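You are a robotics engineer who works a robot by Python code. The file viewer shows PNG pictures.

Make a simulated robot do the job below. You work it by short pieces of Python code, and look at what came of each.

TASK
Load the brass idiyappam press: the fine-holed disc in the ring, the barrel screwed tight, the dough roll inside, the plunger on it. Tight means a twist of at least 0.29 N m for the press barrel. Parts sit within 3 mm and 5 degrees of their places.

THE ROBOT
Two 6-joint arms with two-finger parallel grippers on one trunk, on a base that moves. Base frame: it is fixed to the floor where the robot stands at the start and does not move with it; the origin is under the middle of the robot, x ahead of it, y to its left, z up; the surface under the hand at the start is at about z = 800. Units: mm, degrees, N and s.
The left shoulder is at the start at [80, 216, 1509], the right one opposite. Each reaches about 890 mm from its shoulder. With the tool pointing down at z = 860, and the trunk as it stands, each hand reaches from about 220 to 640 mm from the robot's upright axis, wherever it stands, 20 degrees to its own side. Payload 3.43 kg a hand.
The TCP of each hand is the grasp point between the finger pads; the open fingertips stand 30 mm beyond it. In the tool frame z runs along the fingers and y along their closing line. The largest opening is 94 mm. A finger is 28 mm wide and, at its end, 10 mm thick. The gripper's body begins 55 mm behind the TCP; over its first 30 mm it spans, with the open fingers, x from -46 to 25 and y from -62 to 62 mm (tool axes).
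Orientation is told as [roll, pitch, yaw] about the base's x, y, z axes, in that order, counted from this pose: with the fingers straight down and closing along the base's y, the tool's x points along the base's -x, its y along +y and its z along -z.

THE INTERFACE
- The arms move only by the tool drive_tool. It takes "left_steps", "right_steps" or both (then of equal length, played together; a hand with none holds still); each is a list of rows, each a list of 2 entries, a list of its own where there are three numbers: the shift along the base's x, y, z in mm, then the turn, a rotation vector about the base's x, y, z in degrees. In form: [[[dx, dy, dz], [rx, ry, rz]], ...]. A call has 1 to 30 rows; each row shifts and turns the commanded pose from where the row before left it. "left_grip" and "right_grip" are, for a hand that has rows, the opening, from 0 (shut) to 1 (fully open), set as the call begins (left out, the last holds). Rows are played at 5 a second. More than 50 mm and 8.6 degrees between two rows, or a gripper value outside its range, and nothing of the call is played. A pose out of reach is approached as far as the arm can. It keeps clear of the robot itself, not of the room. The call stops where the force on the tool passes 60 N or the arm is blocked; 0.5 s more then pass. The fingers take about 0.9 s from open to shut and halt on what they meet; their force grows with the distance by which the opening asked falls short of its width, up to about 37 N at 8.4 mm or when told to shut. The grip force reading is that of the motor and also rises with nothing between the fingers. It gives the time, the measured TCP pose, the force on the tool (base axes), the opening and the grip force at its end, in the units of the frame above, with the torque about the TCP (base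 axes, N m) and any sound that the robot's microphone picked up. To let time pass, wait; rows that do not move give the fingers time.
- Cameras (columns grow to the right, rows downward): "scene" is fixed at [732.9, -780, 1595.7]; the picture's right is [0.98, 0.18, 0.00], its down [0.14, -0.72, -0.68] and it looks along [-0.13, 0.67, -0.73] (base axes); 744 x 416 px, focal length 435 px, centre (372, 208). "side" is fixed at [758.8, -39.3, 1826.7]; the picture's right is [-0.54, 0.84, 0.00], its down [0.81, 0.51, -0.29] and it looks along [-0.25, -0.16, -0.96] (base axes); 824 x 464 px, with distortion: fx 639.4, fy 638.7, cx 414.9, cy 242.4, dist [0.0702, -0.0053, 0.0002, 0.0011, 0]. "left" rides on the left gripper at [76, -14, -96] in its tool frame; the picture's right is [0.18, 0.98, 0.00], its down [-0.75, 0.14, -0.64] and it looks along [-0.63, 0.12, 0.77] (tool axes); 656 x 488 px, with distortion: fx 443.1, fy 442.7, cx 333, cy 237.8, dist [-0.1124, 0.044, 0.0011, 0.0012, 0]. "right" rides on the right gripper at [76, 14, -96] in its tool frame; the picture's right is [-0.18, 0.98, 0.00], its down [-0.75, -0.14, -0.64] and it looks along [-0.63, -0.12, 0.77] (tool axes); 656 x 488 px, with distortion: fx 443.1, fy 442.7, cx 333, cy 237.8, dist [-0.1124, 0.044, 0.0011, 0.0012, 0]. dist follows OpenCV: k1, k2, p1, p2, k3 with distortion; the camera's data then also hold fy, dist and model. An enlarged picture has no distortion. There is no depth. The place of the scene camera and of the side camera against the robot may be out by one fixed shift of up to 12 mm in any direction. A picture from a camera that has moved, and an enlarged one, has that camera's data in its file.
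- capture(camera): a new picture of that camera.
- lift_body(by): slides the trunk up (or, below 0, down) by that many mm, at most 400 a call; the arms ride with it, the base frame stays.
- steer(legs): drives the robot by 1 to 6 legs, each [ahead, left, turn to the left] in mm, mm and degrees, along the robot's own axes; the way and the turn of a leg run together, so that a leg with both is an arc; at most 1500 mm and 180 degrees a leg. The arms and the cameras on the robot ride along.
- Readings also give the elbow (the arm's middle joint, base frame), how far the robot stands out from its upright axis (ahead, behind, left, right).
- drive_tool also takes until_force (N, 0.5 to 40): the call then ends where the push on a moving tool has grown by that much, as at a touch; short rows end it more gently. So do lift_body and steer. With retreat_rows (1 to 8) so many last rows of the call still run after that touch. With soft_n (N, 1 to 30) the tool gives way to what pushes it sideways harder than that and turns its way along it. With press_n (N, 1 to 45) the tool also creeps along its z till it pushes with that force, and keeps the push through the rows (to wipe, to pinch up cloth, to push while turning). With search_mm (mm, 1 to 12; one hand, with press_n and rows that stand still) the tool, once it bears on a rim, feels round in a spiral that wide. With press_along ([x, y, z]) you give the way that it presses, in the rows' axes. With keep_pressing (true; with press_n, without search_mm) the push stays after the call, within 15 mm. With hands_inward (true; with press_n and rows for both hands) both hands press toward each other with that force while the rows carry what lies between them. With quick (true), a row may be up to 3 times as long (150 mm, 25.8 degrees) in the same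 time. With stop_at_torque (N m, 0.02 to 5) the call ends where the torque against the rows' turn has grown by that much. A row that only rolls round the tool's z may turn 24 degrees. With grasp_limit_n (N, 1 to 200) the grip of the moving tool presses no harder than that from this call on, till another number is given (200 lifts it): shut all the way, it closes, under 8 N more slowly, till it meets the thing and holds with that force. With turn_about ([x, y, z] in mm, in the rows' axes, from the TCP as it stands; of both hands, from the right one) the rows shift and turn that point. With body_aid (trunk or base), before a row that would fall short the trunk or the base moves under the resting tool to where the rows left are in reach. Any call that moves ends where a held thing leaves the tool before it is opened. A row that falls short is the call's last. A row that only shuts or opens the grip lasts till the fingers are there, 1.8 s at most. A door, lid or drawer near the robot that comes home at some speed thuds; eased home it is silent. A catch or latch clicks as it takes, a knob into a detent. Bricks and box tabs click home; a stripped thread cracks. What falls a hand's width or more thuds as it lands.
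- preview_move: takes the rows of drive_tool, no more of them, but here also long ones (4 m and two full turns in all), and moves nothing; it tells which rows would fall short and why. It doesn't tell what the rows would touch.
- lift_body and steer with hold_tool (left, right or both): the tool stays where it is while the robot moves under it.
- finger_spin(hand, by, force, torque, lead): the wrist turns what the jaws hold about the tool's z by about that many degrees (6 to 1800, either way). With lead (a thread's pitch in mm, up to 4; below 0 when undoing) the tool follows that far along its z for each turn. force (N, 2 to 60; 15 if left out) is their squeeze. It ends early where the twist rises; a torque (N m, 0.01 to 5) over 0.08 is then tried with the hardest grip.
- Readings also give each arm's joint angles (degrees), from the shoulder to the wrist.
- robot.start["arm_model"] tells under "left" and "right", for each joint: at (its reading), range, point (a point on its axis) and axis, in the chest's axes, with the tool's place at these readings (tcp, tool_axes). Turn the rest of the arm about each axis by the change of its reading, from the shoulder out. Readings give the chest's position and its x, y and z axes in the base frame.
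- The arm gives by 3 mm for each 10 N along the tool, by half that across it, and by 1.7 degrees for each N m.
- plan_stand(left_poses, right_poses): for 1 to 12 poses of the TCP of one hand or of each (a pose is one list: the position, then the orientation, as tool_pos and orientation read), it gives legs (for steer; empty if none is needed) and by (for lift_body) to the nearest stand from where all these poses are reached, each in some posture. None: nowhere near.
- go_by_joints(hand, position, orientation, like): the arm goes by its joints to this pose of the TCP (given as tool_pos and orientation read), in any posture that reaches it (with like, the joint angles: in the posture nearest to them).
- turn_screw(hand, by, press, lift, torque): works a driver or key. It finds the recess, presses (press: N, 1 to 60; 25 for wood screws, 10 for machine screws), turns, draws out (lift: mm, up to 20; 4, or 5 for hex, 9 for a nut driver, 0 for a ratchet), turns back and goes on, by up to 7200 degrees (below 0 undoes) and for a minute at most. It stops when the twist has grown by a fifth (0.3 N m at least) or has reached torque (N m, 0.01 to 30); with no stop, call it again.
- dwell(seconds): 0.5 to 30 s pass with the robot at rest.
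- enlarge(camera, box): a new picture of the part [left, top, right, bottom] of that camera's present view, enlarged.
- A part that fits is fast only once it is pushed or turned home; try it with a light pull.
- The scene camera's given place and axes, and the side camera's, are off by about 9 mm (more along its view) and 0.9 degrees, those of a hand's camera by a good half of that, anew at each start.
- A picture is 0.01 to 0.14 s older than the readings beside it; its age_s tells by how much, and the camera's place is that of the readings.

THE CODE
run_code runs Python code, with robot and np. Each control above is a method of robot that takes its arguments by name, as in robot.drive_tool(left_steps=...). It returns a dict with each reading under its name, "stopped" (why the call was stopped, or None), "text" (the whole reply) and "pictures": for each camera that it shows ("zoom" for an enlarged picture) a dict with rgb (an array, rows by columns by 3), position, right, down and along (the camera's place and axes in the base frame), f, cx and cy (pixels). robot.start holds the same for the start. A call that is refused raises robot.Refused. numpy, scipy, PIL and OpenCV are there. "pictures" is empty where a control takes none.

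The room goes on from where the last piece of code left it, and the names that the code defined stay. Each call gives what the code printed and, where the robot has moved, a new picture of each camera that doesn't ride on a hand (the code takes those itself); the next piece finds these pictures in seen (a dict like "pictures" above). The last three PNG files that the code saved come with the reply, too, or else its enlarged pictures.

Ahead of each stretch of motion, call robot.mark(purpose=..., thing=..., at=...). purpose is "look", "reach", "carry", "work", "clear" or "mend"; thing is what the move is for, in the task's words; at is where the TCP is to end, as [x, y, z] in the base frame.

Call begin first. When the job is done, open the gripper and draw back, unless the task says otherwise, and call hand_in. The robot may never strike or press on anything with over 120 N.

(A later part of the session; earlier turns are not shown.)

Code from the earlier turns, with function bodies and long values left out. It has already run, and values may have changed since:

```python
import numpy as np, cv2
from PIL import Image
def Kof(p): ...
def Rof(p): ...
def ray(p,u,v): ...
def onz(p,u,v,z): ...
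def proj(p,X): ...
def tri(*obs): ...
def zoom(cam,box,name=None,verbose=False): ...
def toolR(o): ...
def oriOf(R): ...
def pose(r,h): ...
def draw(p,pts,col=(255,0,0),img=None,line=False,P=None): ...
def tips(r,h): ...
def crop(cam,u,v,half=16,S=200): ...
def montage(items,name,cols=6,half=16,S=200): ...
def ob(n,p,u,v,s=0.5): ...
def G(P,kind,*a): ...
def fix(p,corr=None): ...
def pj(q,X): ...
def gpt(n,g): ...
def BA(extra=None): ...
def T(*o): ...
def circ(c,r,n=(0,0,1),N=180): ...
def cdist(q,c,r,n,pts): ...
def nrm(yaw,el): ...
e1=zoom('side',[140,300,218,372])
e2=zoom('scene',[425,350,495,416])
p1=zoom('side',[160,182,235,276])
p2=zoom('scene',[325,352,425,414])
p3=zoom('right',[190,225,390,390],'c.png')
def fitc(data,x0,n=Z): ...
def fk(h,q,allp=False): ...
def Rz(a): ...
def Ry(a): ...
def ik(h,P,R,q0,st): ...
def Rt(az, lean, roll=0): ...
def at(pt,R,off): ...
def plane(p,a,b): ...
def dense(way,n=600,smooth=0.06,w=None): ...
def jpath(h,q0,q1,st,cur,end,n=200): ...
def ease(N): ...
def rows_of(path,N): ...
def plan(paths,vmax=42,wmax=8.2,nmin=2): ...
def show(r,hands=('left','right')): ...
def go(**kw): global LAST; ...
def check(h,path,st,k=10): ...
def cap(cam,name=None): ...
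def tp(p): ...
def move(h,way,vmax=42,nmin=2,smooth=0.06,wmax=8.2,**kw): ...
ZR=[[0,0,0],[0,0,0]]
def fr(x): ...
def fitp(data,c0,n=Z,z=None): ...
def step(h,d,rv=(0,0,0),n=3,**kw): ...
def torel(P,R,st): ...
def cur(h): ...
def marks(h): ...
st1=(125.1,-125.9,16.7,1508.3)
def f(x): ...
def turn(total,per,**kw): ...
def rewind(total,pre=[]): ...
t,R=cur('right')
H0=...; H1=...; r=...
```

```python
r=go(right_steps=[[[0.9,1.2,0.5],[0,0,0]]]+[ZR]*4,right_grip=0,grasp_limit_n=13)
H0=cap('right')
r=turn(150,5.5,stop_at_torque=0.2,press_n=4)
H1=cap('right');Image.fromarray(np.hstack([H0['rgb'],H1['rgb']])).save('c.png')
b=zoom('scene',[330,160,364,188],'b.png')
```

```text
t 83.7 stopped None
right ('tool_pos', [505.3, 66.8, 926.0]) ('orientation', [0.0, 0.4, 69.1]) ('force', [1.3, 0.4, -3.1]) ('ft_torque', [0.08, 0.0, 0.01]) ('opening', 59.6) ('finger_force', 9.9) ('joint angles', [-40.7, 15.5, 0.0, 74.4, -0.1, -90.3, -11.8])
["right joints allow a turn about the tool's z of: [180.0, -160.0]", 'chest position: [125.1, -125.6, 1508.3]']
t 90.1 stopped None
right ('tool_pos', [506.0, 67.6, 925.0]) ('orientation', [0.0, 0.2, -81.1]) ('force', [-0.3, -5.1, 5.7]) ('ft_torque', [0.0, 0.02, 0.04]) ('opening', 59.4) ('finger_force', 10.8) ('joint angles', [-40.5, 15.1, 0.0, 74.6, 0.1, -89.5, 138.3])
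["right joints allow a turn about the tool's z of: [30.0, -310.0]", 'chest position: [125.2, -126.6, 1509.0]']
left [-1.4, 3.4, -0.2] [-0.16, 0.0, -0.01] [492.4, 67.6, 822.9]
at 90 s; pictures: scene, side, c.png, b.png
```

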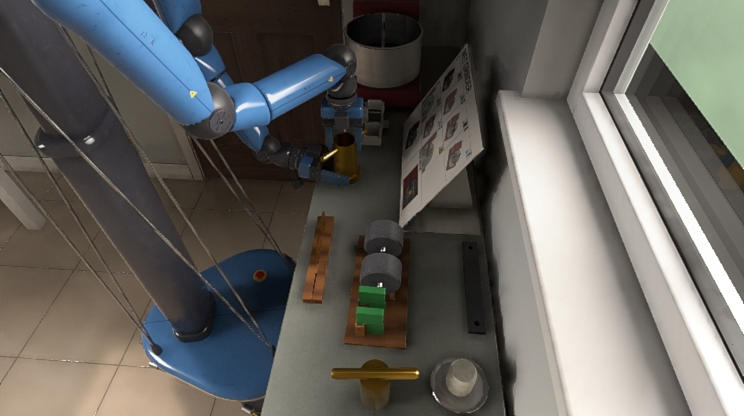

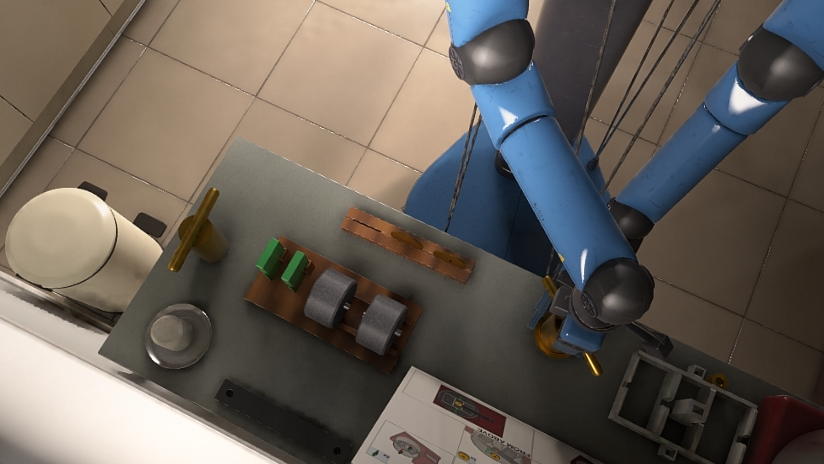

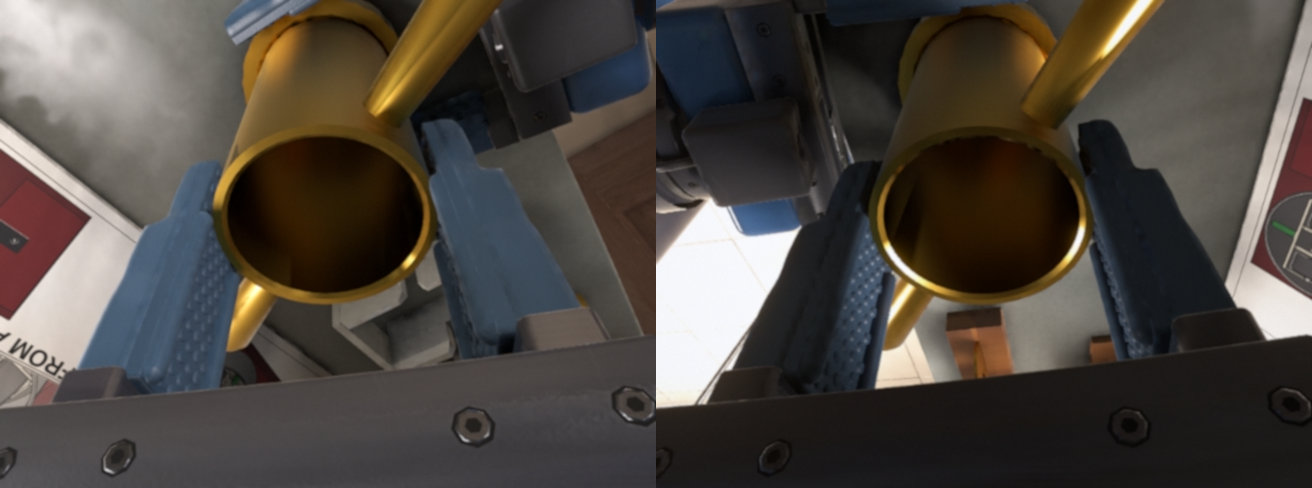

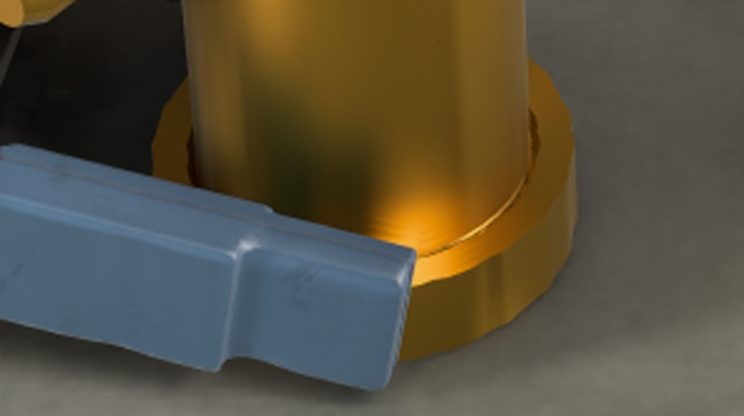

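```python
r=go(right_steps=[[[0,-0.03,0],[0,0,-2.05]]]*15,right_grip=0,grasp_limit_n=16,stop_at_torque=0.3)
print('left',r['left_force'],r['left_ft_torque'],r['left_tool_pos'])
a2=zoom('scene',[320,120,380,190],'a.png')
b=zoom('scene',[330,160,364,188],'b.png')
```

```text
t 93.8 stopped stopped in row 13 (right hand): the torque grew by the amount asked; the commanded pose is now the measured one
right ('tool_pos', [505.8, 68.0, 924.8]) ('orientation', [0.0, 0.0, -106.6]) ('force', [1.6, -0.1, -0.2]) ('ft_torque', [-0.05, -0.02, -0.13]) ('opening', 60.1) ('finger_force', 14.9) ('joint angles', [-40.6, 15.1, 0.0, 74.6, 0.0, -89.6, 163.9])
["right joints allow a turn about the tool's z of: [0.0, -330.0]", 'chest position: [123.7, -126.5, 1507.6]', 'stopped in row 13 (right hand): the torque grew by the amount asked; the commanded pose is now the measured one']
left [-0.2, 0.4, 1.9] [0.07, 0.02, 0.24] [492.9, 66.9, 820.9]
at 94 s; pictures: scene, side, a.png, b.png
```

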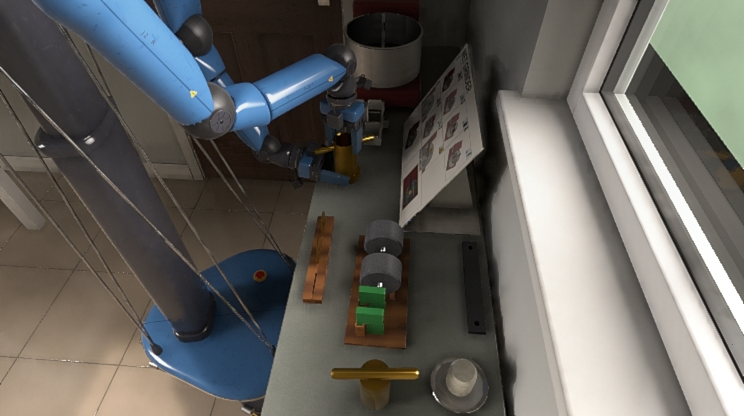

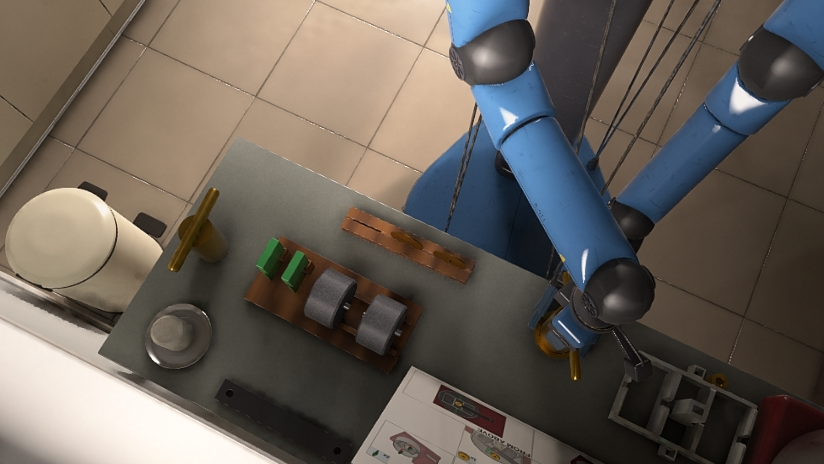

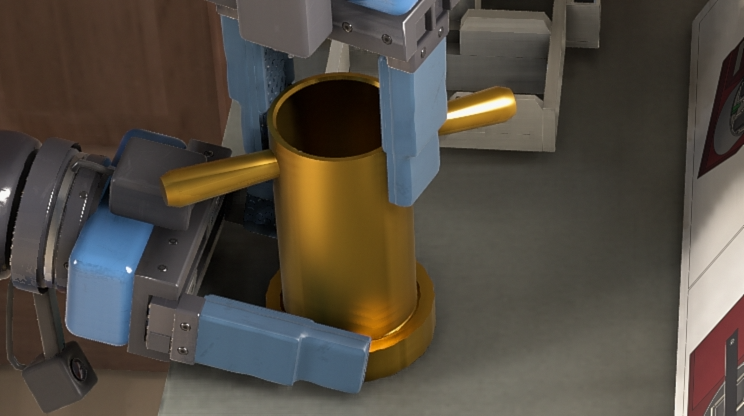

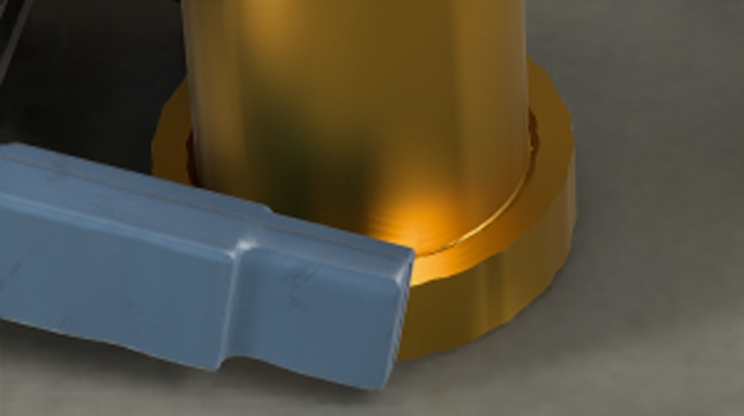

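```python
r=go(right_steps=[[[0,0,0],[0,0,-0.6]]]*4+[ZR]*2)
print('left',r['left_force'],r['left_ft_torque'],r['left_orientation'])
H1=cap('right');Image.fromarray(np.hstack([H0['rgb'],H1['rgb']])).save('c.png')
```

```text
t 95.1 stopped None
right ('tool_pos', [505.7, 67.9, 924.8]) ('orientation', [-0.1, -0.1, -107.9]) ('force', [-2.9, -1.7, 1.2]) ('ft_torque', [-0.05, 0.06, 0.42]) ('opening', 60.1) ('finger_force', 14.7) ('joint angles', [-40.6, 15.1, 0.0, 74.6, 0.0, -89.7, 165.2])
["right joints allow a turn about the tool's z of: [0.0, -330.0]", 'chest position: [123.2, -126.3, 1507.6]']
left [0.2, 3.5, 0.4] [0.05, -0.05, -0.3] [-1.1, -79.8, 0.4]
at 95 s; pictures: scene, side, c.png
```

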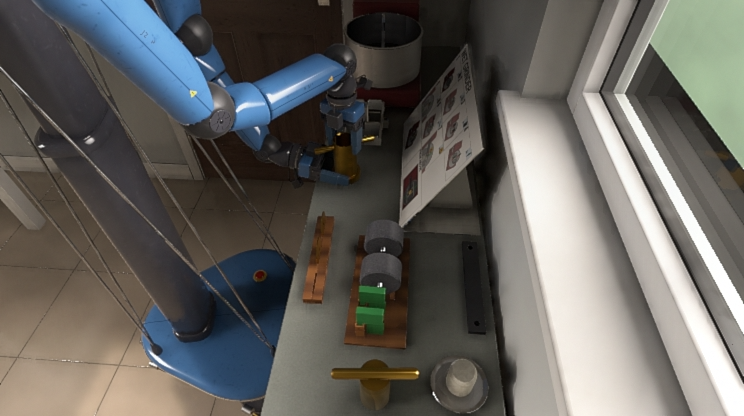

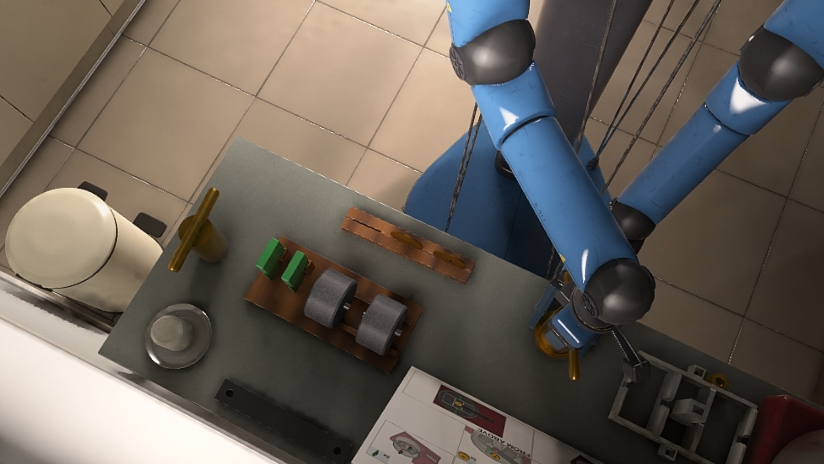

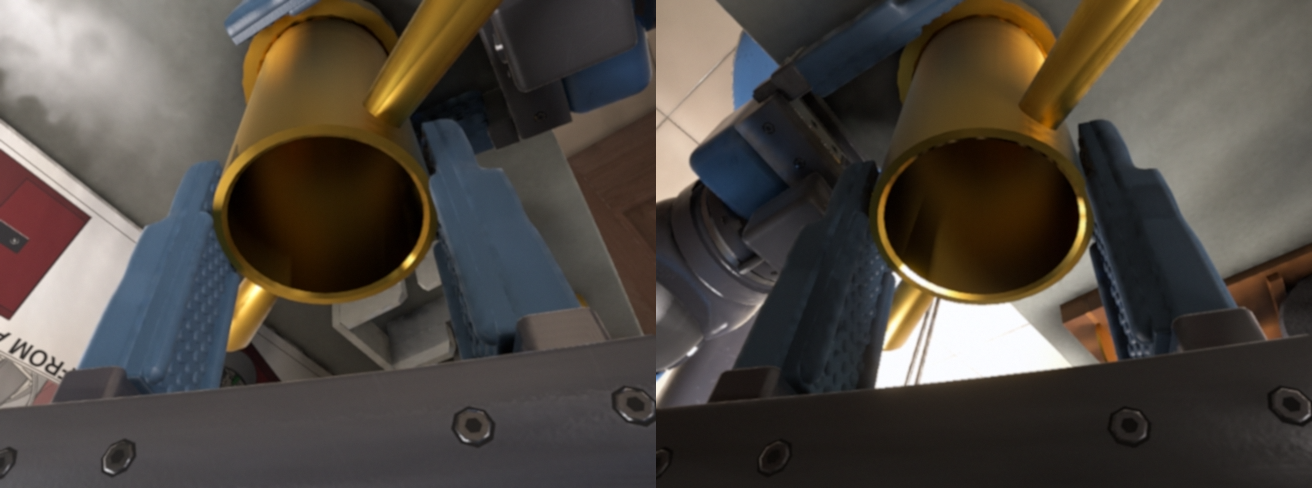

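```python
r=go(right_steps=[[[0,0,0],[0,0,-0.35]]]*2+[ZR]*2)
print('left',r['left_force'],r['left_ft_torque'],r['left_orientation'])
GC=fitc([(e1,[(243,210),(275,140),(345,113),(400,145),(408,190),(370,255),(305,272)]),(e2,[(320,115),(345,70),(390,56),(450,88),(467,145),(440,195),(400,203),(340,172)])],[828,-444,862,19])[0];print(GC)
print(fitc([(e1,[(234,210),(270,127),(350,97),(265,280)]),(e2,[(481,155),(470,110),(305,120)])],[828,-444,858,22]))
PC=fitc([(p1,[(318,245),(345,185),(395,162),(470,192),(484,235),(455,295),(400,316)]),(p2,[(280,103),(320,62),(372,49),(430,66),(463,102),(275,190),(310,240),(372,261),(440,235)]),(p3,[(127,285),(150,322),(190,340),(230,236),(285,260),(303,298),(285,328)])],[681,-492,892,25])[0];print(PC)
GC=GC[:3]+[0.7,1.0,0];PC=PC[:3]+[0.3,1.0,0]
Rg=Rt(-10,20);GOFF=np.array([0,0,16.])   # dough's top centre in the tool
c0=cur('right')
preG=at(GC,Rg,GOFF+[0,0,38])
way=[c0,(c0[0]+[0,0,55],c0[1]),([600,-130,1005],Rt(-65,3)),at(GC,Rg,GOFF+[0,0,100]),preG]
pth=dense(way,smooth=0.04);check('right',pth,st1,12);print(ik('right',*at(GC,Rg,GOFF),[30,25,0,45,0,-50,0],st1))
K=plan({'right':pth});pv=robot.preview_move(**K)['text'];print(len(K['right_steps']),pv)
```

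```text
t 96.0 stopped None
right ('tool_pos', [505.6, 67.8, 924.8]) ('orientation', [0.0, 0.0, -108.6]) ('force', [-0.3, -1.4, 1.0]) ('ft_torque', [-0.03, -0.02, 0.41]) ('opening', 60.1) ('finger_force', 14.2) ('joint angles', [-40.6, 15.1, 0.0, 74.6, 0.0, -89.7, 165.8])
["right joints allow a turn about the tool's z of: [0.0, -330.0]", 'chest position: [123.6, -126.3, 1507.6]']
left [-0.5, 3.8, 1.3] [0.02, 0.0, -0.42] [-1.0, -80.0, 0.0]
[ 826.16 -447.13  863.45   19.69]
(array([ 826.73, -448.01,  855.73,   24.19]), 0.29)
[ 680.19 -492.41  893.48   25.88]
[-41.  15.   0.  75.   0. -90. 166.] 0.0 tcp [505.  67. 925.] wrist [ 505.   67. 1130.] cam [ 530.  139. 1021.]
[ -39.   14.    0.   86.   -0. -100.  161.] 0.0 tcp [512.  53. 975.] wrist [ 512.   54. 1180.] cam [ 532.  127. 1070.]
[ -33.   10.    0.   93.   -1. -103.  145.] 0.0 tcp [535.   6. 988.] wrist [ 534.    9. 1193.] cam [ 541.   83. 1082.]
[ -26.    7.    0.   98.   -2. -106.  125.] 0.0 tcp [560. -47. 994.] wrist [ 559.  -41. 1199.] cam [ 551.   31. 1088.]
[ -18.    5.    0.  101.   -3. -107.  105.] 0.0 tcp [ 586. -100. 1001.] wrist [ 582.  -91. 1206.] cam [ 560.  -24. 1093.]
[  -9.    5.    0.  102.   -4. -106.   85.] 0.0 tcp [ 615. -155. 1002.] wrist [ 606. -142. 1206.] cam [ 574.  -83. 1092.]
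[  -1.    5.    0.  101.   -6. -101.   67.] 0.0 tcp [ 649. -210.  997.] wrist [ 628. -194. 1200.] cam [ 592. -144. 1082.]
[  8.   6.   0.  98.  -7. -95.  49.] 0.0 tcp [ 683. -267.  991.] wrist [ 650. -248. 1192.] cam [ 611. -209. 1071.]
[ 16.   8.   0.  93.  -5. -89.  31.] 0.0 tcp [ 717. -323.  985.] wrist [ 672. -304. 1184.] cam [ 633. -276. 1060.]
[ 24.  13.   0.  86.  -3. -82.  14.] 0.0 tcp [ 752. -380.  979.] wrist [ 694. -363. 1175.] cam [ 657. -346. 1049.]
[ 30.  18.   0.  76.   1. -74.  -1.] 0.0 tcp [ 784. -428.  965.] wrist [ 717. -415. 1158.] cam [ 682. -406. 1030.]
[ 31.  24.   0.  56.   2. -61.  -5.] 0.0 tcp [ 809. -443.  914.] wrist [ 740. -431. 1107.] cam [ 706. -425.  978.]
(array([ 30.89,  31.53,   0.  ,  37.56,   1.9 , -49.16,  -5.18]), np.float64(4.2811403155187184e-13), array([ 477.64, -363.61, 1219.05]), array([ 752.46, -433.05, 1071.14]))
20 every row is in reach
at 96 s; pictures: scene, side
```

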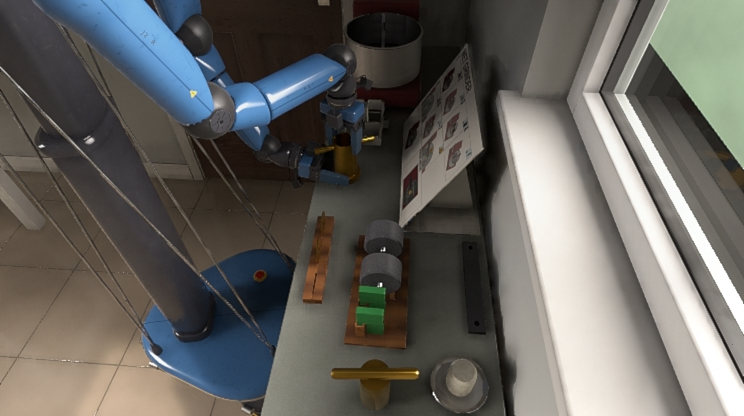

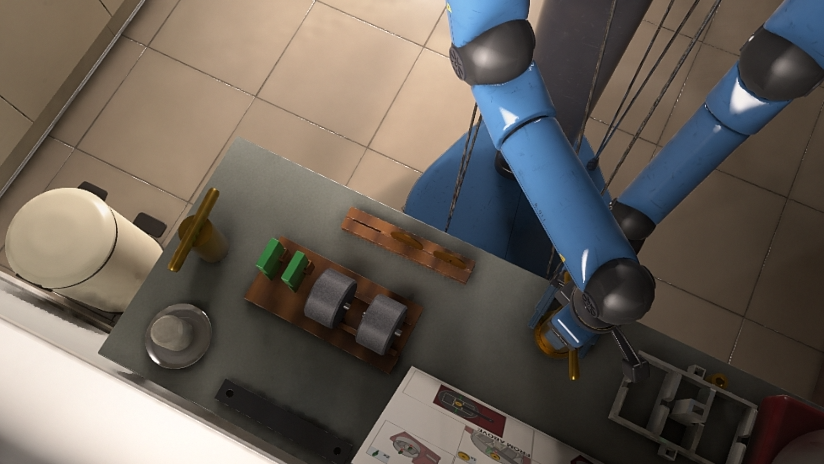

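```python
Hq=zoom('right',[330,0,520,140])
robot.mark(purpose='clear',thing='barrel',at=(c0[0]+[0,0,55]).tolist())
r=go(right_steps=[ZR],right_grip=72/94)
print('left',r['left_force'],r['left_ft_torque'])
Bz=zoom('right',[170,60,490,320]);Bpose=cur('right')
GOFF=np.array([2,0,17.]);preG=at(GC,Rg,GOFF+[0,0,36]);c0=cur('right')
way=[c0,(c0[0]+[0,0,60],c0[1]),([600,-130,1005],Rt(-65,3)),at(GC,Rg,GOFF+[0,0,100]),preG]
K=plan({'right':dense(way,smooth=0.035)},vmax=38)
robot.mark(purpose='reach',thing='dough roll',at=at(GC,Rg,GOFF)[0].tolist())
r=go(**K)
t,R=cur('right');print(t,preG[0])
a1=zoom('side',[515,275,625,390],'a.png');a2=zoom('scene',[415,320,505,416],'b.png');a3=zoom('right',[190,10,470,230])
im=draw(a3,circ(GC,19.7),line=True,P=fix(a3));Image.fromarray(np.hstack([im,Bz['rgb']])).save('c.png')
```

```text
t 97.5 stopped None
right ('tool_pos', [506.6, 67.1, 922.8]) ('orientation', [0.0, -0.1, -109.1]) ('force', [-0.9, 0.4, 0.2]) ('ft_torque', [-0.01, -0.02, -0.01]) ('opening', 71.8) ('finger_force', 0.0) ('joint angles', [-40.7, 15.2, 0.0, 74.2, 0.0, -89.5, 166.4])
["right joints allow a turn about the tool's z of: [0.0, -330.0]", 'chest position: [123.6, -126.6, 1507.6]']
left [0.5, -1.6, 0.8] [0.02, 0.1, -0.05]
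t 102.5 stopped None
right ('tool_pos', [812.5, -443.7, 914.0]) ('orientation', [0.0, -19.9, -10.1]) ('force', [0.3, 0.3, 0.1]) ('ft_torque', [0.01, 0.01, 0.01]) ('opening', 71.8) ('finger_force', 0.0) ('joint angles', [30.9, 25.1, 0.0, 55.4, 1.7, -60.8, -4.7])
["right joints allow a turn about the tool's z of: [170.0, -160.0]", 'chest position: [123.6, -126.7, 1507.6]']
[ 812.13 -443.54  914.33] [ 810.86 -443.31  913.94]
at 102 s; pictures: scene, side, a.png, b.png, c.png
```

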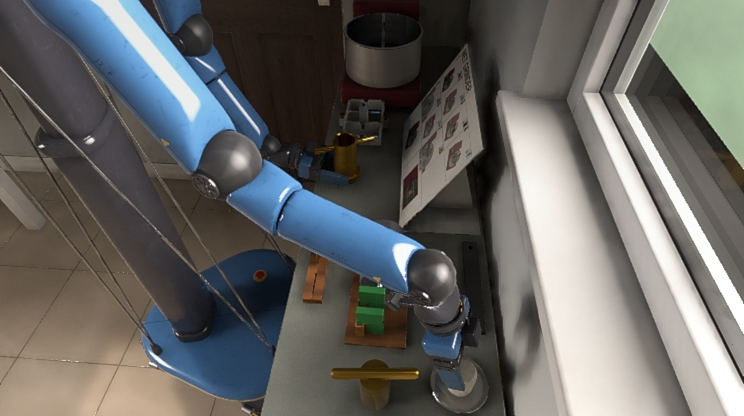

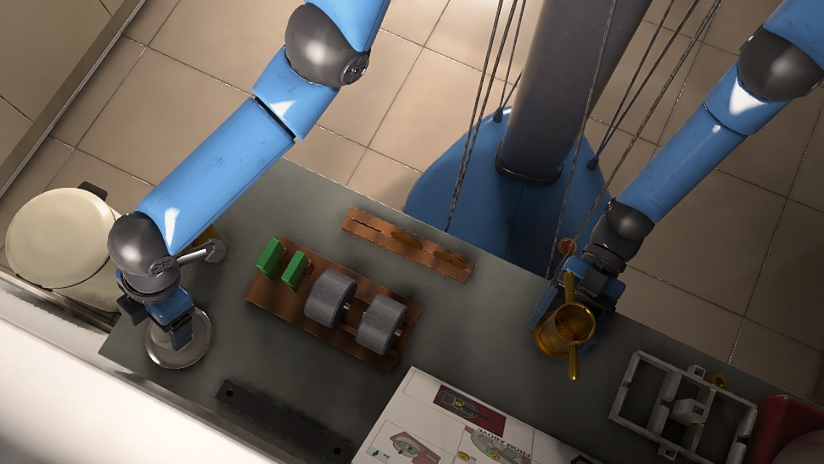

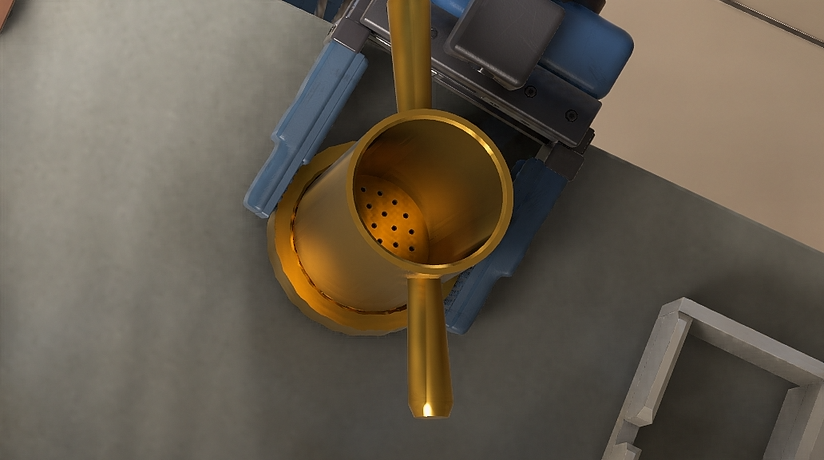

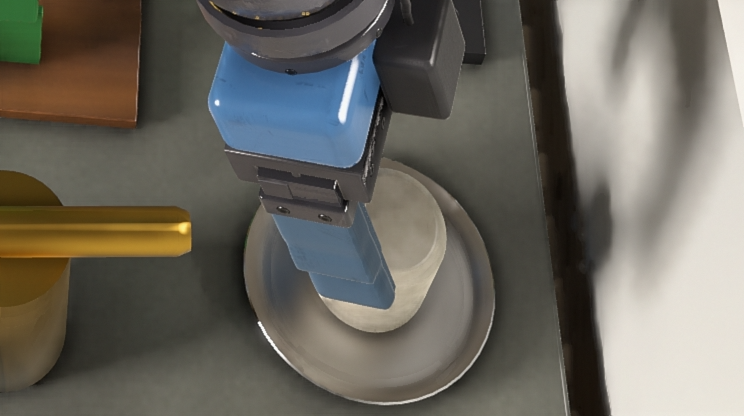

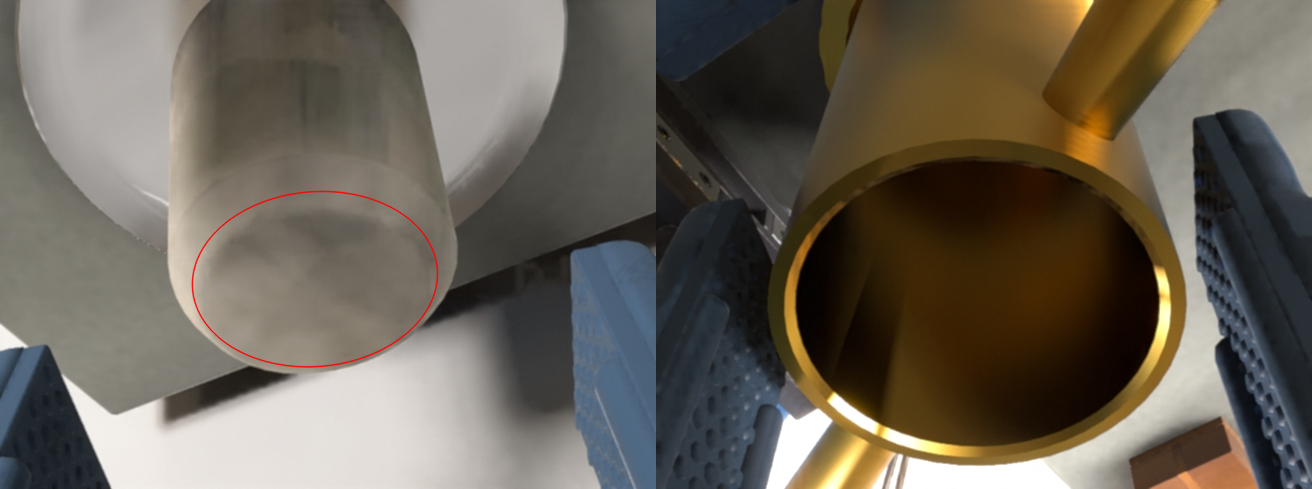

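```python
Bs=a1
bt=zoom('scene',[320,120,380,190],'a.png')
bo=[(112,298),(130,232),(185,175),(250,148),(325,139),(410,155),(480,202),(520,255),(530,305),(510,370),(445,434),(385,457),(320,465),(230,447),(155,398),(122,348)]
tc,Rc=tp(Bz);c,e=fitp([(Bz,29.95,bo)],[506,66,920]);print('barrel top, robot frame',Bpose[0]+c-tc,e)
g=at(GC+[0.7,0,0.3],Rg,GOFF)
r=move('right',[g],nmin=5)
t,R=cur('right');print('dough top in tool',R.T@(GC+[0.7,0,0.3]-t))
if r['stopped'] is None: r=go(right_steps=[ZR],right_grip=0,grasp_limit_n=8)
t,R=cur('right');Gpose=(t,R);print(t,oriOf(R))
a2=zoom('scene',[415,320,505,416],'b.png');Gz=zoom('right',[170,20,490,320],'c.png')
```

```text
barrel top, robot frame [505.38  65.35 917.61] 0.2
t 103.8 stopped None
right ('tool_pos', [821.7, -444.8, 880.0]) ('orientation', [0.1, -19.8, -10.1]) ('force', [0.7, 0.5, -0.9]) ('ft_torque', [-0.01, -0.01, 0.0]) ('opening', 71.8) ('finger_force', 0.0) ('joint angles', [30.8, 31.4, 0.0, 38.3, 1.9, -50.0, -5.0])
["right joints allow a turn about the tool's z of: [170.0, -160.0]", 'chest position: [123.7, -126.7, 1507.6]']
dough top in tool [ 0.02 -0.79 17.29]
t 105.9 stopped None
right ('tool_pos', [821.2, -444.5, 880.3]) ('orientation', [0.1, -19.9, -10.1]) ('force', [-0.3, 0.4, 0.5]) ('ft_torque', [0.01, -0.01, 0.01]) ('opening', 48.4) ('finger_force', 10.0) ('joint angles', [30.8, 31.2, 0.0, 38.7, 1.9, -50.2, -5.0])
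["right joints allow a turn about the tool's z of: [170.0, -160.0]", 'chest position: [123.5, -126.7, 1507.6]']
[ 821.47 -444.1   880.3 ] [  0.1  -19.8  -10.09]
at 106 s; pictures: scene, side, a.png, b.png, c.png
```

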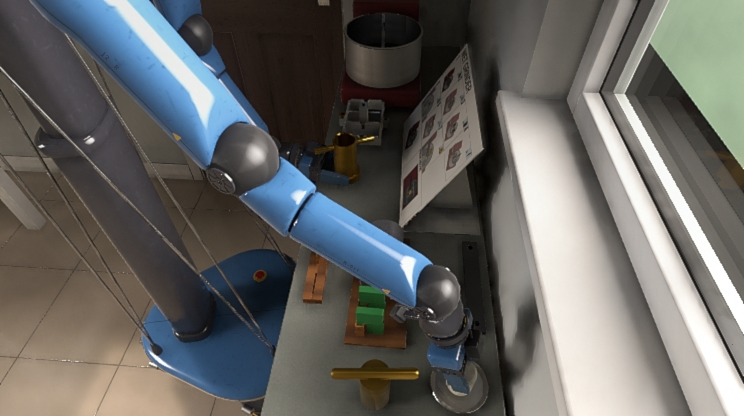

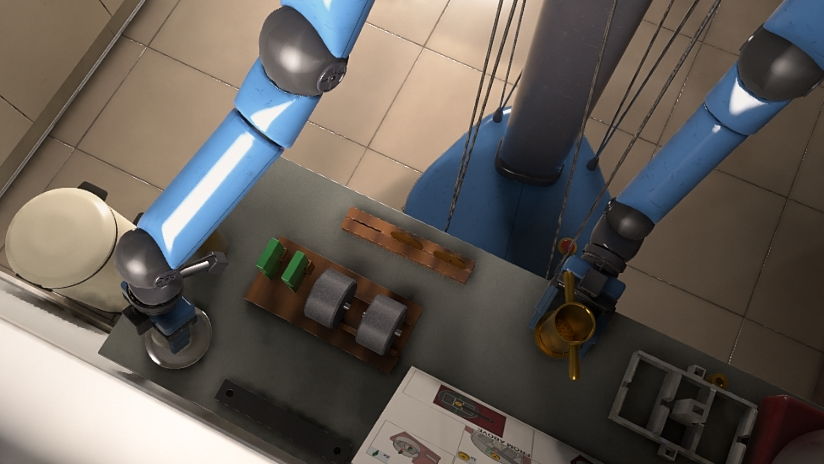

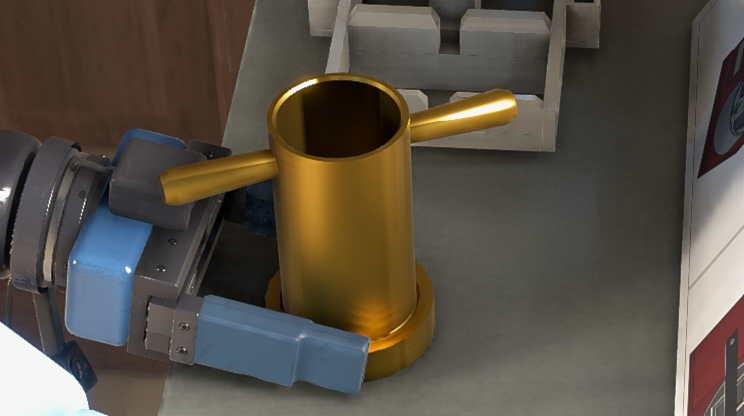

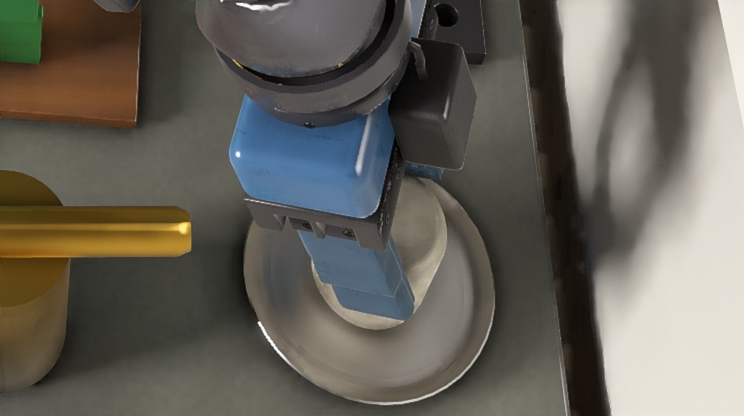

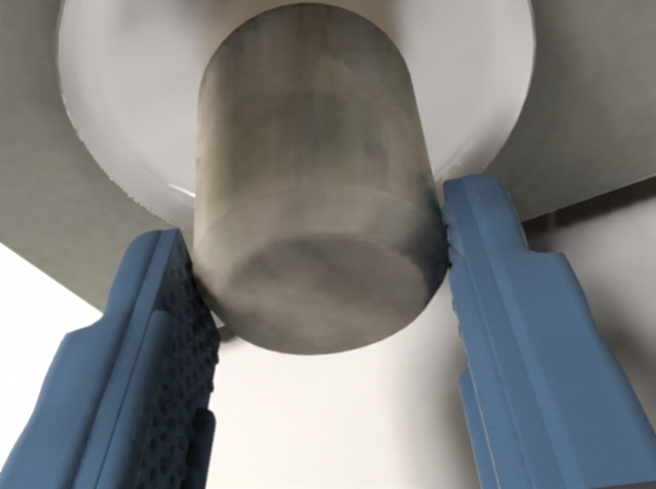

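```python
BT=np.array([505.5,65.8,919.0])
print('barrel top fixed',fitc([(Bs,[(347,190),(370,133),(428,109),(485,133),(513,190),(490,250),(430,276),(372,250)]),(bt,[(268,120),(290,86),(338,73),(385,84),(410,113),(388,147),(338,160),(290,149)])],[506,64,919,30]))
t,R=Gpose;GOFF=R.T@(GC+[0.7,0.8,0.3]-t);GOFF[1]=0;print(GOFF)
Rb=Rz(55)@R
way=[(t,R),at(GC+[-10,4,140],R,GOFF),at(BT+[3,-5,95],Rb,GOFF),at(BT+[0,0,62+9],Rb,GOFF)]
pth=dense(way,smooth=0.03,w=[3.8,13,1.8]);check('right',pth,st1,12)
K=plan({'right':pth},vmax=34);pv=robot.preview_move(**K)['text'];print(len(K['right_steps']),pv)
if pv.startswith('every'):
    robot.mark(purpose='carry',thing='dough roll',at=at(BT+[0,0,20],Rb,GOFF)[0].tolist())
    r=go(**K)
t,R=cur('right');print(t+R@GOFF)
a1=zoom('side',[515,275,625,390],'a.png');a2=zoom('scene',[312,90,378,165],'b.png');a3=zoom('right',[170,0,490,320],'c.png')
```

```text
barrel top fixed (array([505.93,  64.5 , 920.31,  29.6 ]), 0.46)
[-0.23  0.   17.67]
[ 31.  31.   0.  38.   2. -50.  -5.] 0.0 tcp [ 821. -444.  880.] wrist [ 753. -432. 1073.] cam [ 719. -426.  945.]
[ 31.  25.   0.  61.   2. -66.  -4.] 0.0 tcp [ 817. -443.  942.] wrist [ 748. -431. 1135.] cam [ 714. -425. 1007.]
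[ 31.  23.   0.  75.   2. -78.  -4.] 0.0 tcp [ 811. -439. 1001.] wrist [ 742. -427. 1194.] cam [ 708. -421. 1066.]
[ 27.  16.   0.  88.   2. -85.  -5.] 0.0 tcp [ 781. -393. 1021.] wrist [ 712. -387. 1214.] cam [ 677. -384. 1086.]
[ 20.   9.   0.  98.   2. -87.  -5.] 0.0 tcp [ 741. -329. 1022.] wrist [ 672. -332. 1215.] cam [ 638. -333. 1087.]
[ 11.   3.   0. 105.   2. -89.  -4.] 0.0 tcp [ 701. -263. 1024.] wrist [ 633. -275. 1217.] cam [ 599. -281. 1088.]
[  2.  -1.   0. 110.   1. -90.  -1.] 0.0 tcp [ 662. -199. 1025.] wrist [ 595. -219. 1218.] cam [ 562. -229. 1090.]
[-10.  -3.   0. 113.  -1. -90.   2.] 0.0 tcp [ 621. -134. 1027.] wrist [ 558. -162. 1219.] cam [ 526. -176. 1091.]
[-21.  -3.   0. 113.  -2. -91.   7.] 0.0 tcp [ 582.  -70. 1028.] wrist [ 522. -106. 1221.] cam [ 493. -123. 1092.]
[-33.  -0.   0. 111.  -4. -91.  11.] 0.0 tcp [ 542.   -4. 1029.] wrist [ 487.  -47. 1222.] cam [ 460.  -69. 1094.]
[-41.   3.   0. 107.  -5. -90.  13.] 0.0 tcp [ 508.   50. 1027.] wrist [ 458.    2. 1220.] cam [ 433.  -22. 1091.]
[-43.   3.   0. 103.  -5. -87.  14.] 0.0 tcp [ 501.   61. 1007.] wrist [ 452.   12. 1199.] cam [ 428.  -12. 1071.]
28 every row is in reach
t 112.0 stopped None
right ('tool_pos', [502.3, 60.6, 1006.9]) ('orientation', [0.2, -20.1, 44.6]) ('force', [-0.3, 0.4, -0.4]) ('ft_torque', [0.0, 0.0, -0.02]) ('opening', 48.4) ('finger_force', 9.6) ('joint angles', [-42.8, 3.0, 0.0, 102.8, -4.9, -86.3, 14.3])
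["right joints allow a turn about the tool's z of: [150.0, -180.0]", 'chest position: [123.7, -126.6, 1507.6]']
[506.45  64.34 990.25]
at 112 s; pictures: scene, side, a.png, b.png, c.png
```

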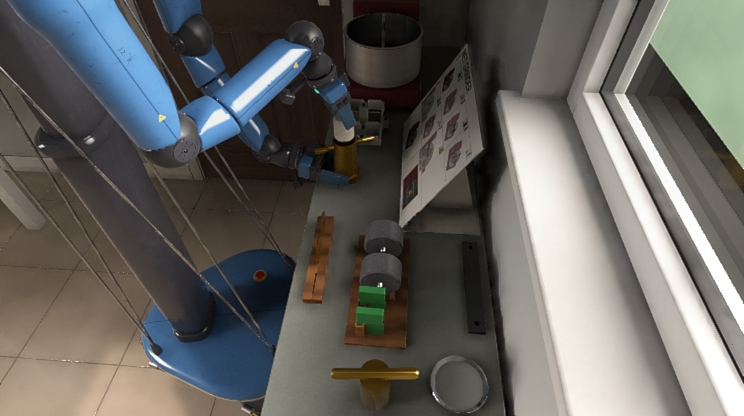

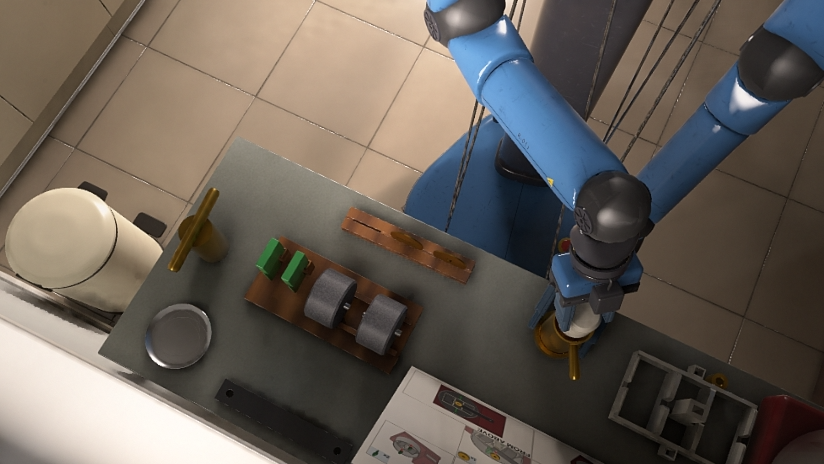

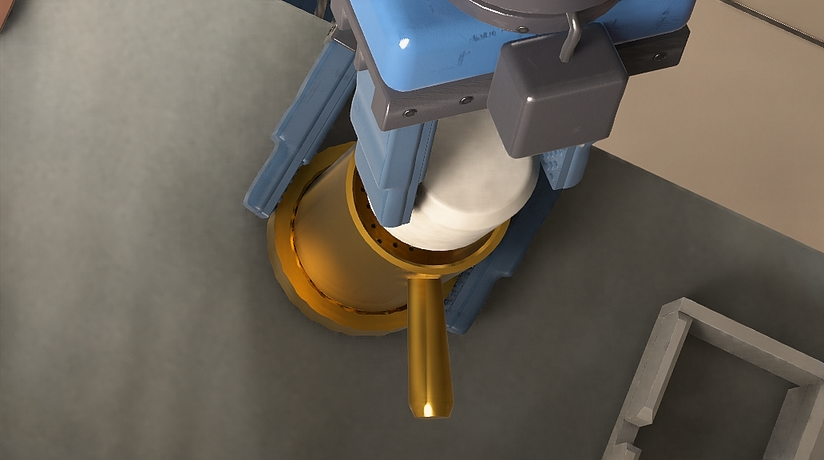

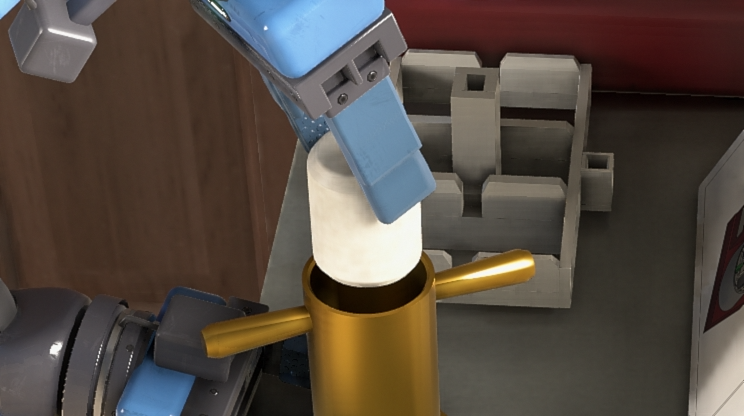

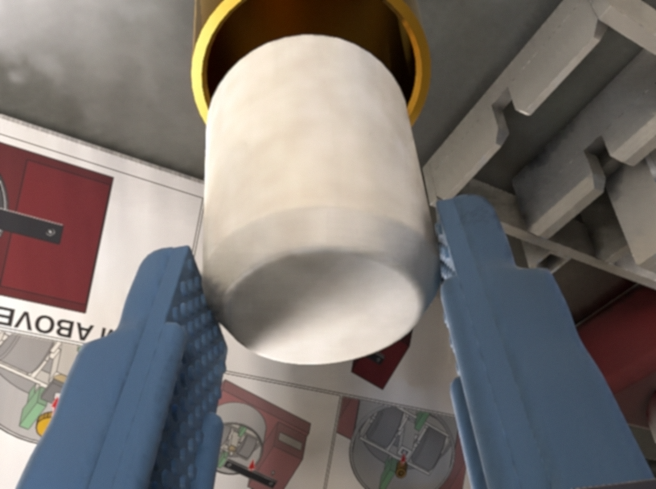

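```python
print('low',fitp([(a2,23.9,[(312,250),(325,272),(350,284),(375,287),(402,276),(420,255)]),(a1,23.9,[(368,200),(385,230),(410,245),(440,250),(470,244)])],[506,64,935]))
print('up',fitp([(a2,24.2,[(307,165),(312,150)]),(a1,24.2,[(538,170),(525,203),(510,217)])],[506,64,983],z=983.5))
print('hand low',fitp([(a3,23.9,[(210,105),(232,67),(270,42),(312,34),(360,46),(395,80)])],[506,64,935],z=934),'barrel',fitp([(a3,29.95,[(191,70),(198,32),(222,2),(200,112),(431,72),(422,30),(403,2),(418,115)])],[506,65,919],z=918.5))
```

```text
low (array([506.57,  62.38, 934.83]), 0.49)
up (array([507.43,  61.87, 983.5 ]), 0.24)
hand low (array([507.47,  65.19, 934.  ]), 0.26) barrel (array([506.38,  66.67, 918.5 ]), 0.24)
at 112 s; pictures: none, as the robot has not moved
```

```python
rows=[[[-0.5,1.0,-1.5],[0,0,0]],[[-0.4,0.9,-3],[0,0,0]]]+[[[0,0,-5],[0,0,0]]]*9+[[[0,0,-2.5],[0,0,0]],[[0,0,-1.2],[0,0,0]]]
r=go(right_steps=rows,until_force=3)
t,R=cur('right');print(t+R@GOFF)
a1=zoom('side',[515,275,625,390],'a.png');a2=zoom('scene',[312,100,378,175],'b.png');a3=zoom('right',[170,0,490,320],'c.png')
```

```text
t 115.0 stopped None
right ('tool_pos', [500.2, 61.8, 953.5]) ('orientation', [0.2, -20.1, 44.6]) ('force', [0.6, -0.3, -1.5]) ('ft_torque', [0.0, 0.0, 0.05]) ('opening', 48.4) ('finger_force', 10.0) ('joint angles', [-43.3, 2.5, 0.0, 93.9, -5.1, -77.0, 15.6])
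["right joints allow a turn about the tool's z of: [150.0, -180.0]", 'chest position: [123.7, -126.6, 1507.6]']
[504.54  65.99 937.33]
at 115 s; pictures: scene, side, a.png, b.png, c.png
```

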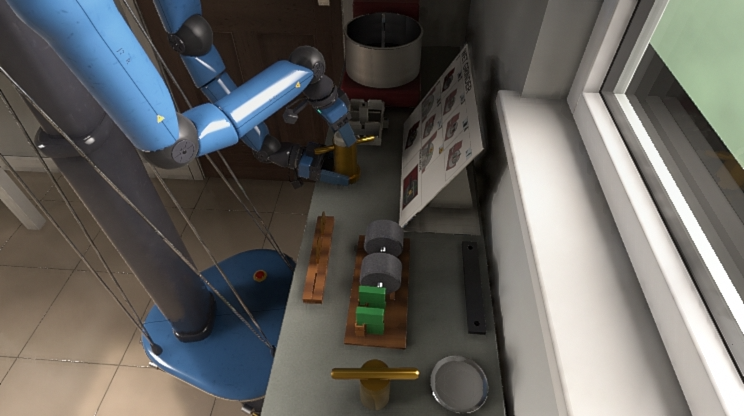

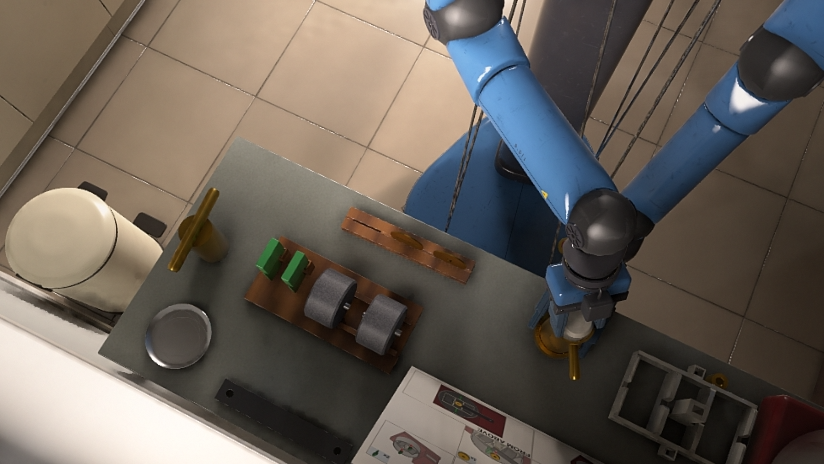

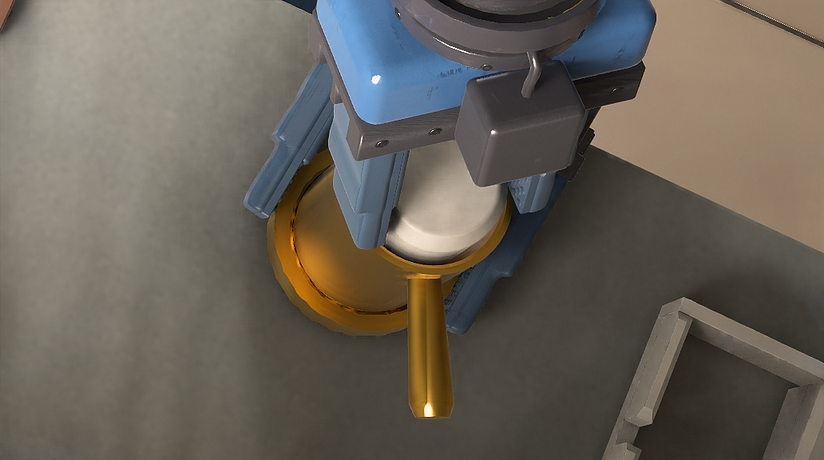

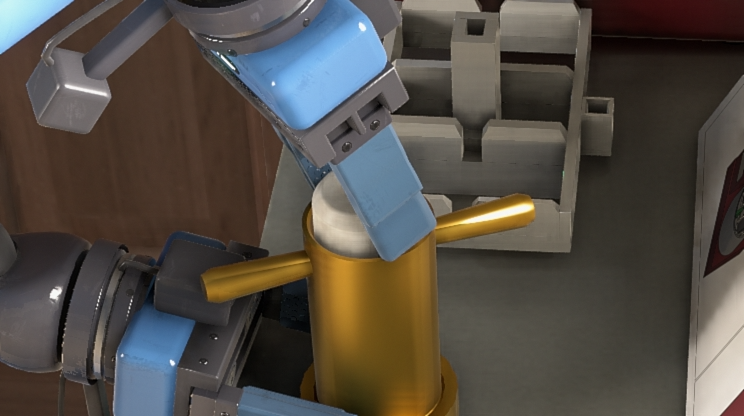

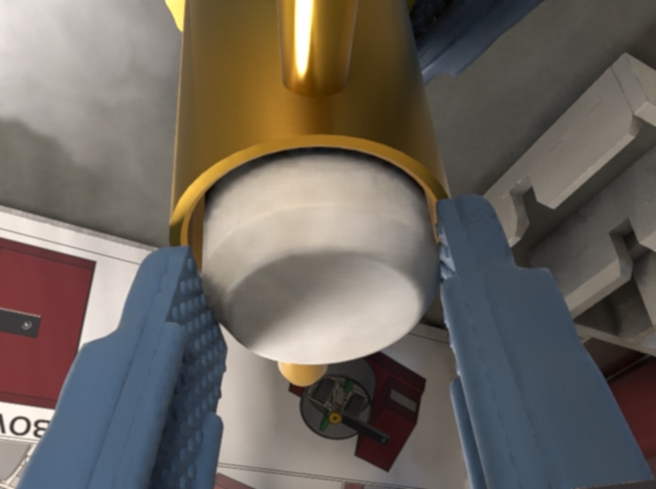

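```python
robot.mark(purpose='clear',thing='dough roll',at=(t+[0,0,35]).tolist())
r=go(right_steps=[ZR],right_grip=70/94)
c0=cur('right');Rp=Rt(10.4,0);POFF=np.array([0,0,8.5]);preP=at(PC,Rp,POFF+[0,0,32])
way=[c0,(c0[0]+[2,-6,38],Rt(43,19)),at(PC+[-5,15,0],Rp,POFF+[0,0,88]),preP]
K=plan({'right':dense(way,smooth=0.03,w=[1.5,13,2])},vmax=44)
robot.mark(purpose='reach',thing='plunger',at=at(PC,Rp,POFF)[0].tolist())
r=go(**K)
t,R=cur('right');print(t,preP[0])
a1=zoom('side',[535,290,615,370],'a.png');a2=zoom('scene',[315,300,435,416],'b.png');a3=zoom('right',[170,0,490,280])
Image.fromarray(draw(a3,circ(PC,25.88),line=True,P=fix(a3))).save('c.png')
```

```text
t 115.7 stopped None
right ('tool_pos', [500.3, 62.0, 953.5]) ('orientation', [0.2, -20.1, 44.6]) ('force', [-0.2, -0.3, 0.0]) ('ft_torque', [-0.01, -0.01, -0.02]) ('opening', 70.4) ('finger_force', 0.0) ('joint angles', [-43.3, 2.6, 0.0, 93.8, -5.1, -77.0, 15.6])
["right joints allow a turn about the tool's z of: [150.0, -180.0]", 'chest position: [123.6, -126.6, 1507.6]']
t 120.0 stopped None
right ('tool_pos', [681.2, -488.1, 933.7]) ('orientation', [-0.1, 0.0, 10.5]) ('force', [-0.3, -0.4, -0.8]) ('ft_torque', [0.01, -0.04, 0.0]) ('opening', 70.4) ('finger_force', 0.0) ('joint angles', [40.0, 16.1, 0.0, 75.0, 0.0, -91.0, -33.9])
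["right joints allow a turn about the tool's z of: [200.0, -130.0]", 'chest position: [123.7, -126.8, 1507.6]']
[ 680.71 -489.38  934.18] [ 680.49 -491.41  933.98]
at 120 s; pictures: scene, side, a.png, b.png, c.png
```

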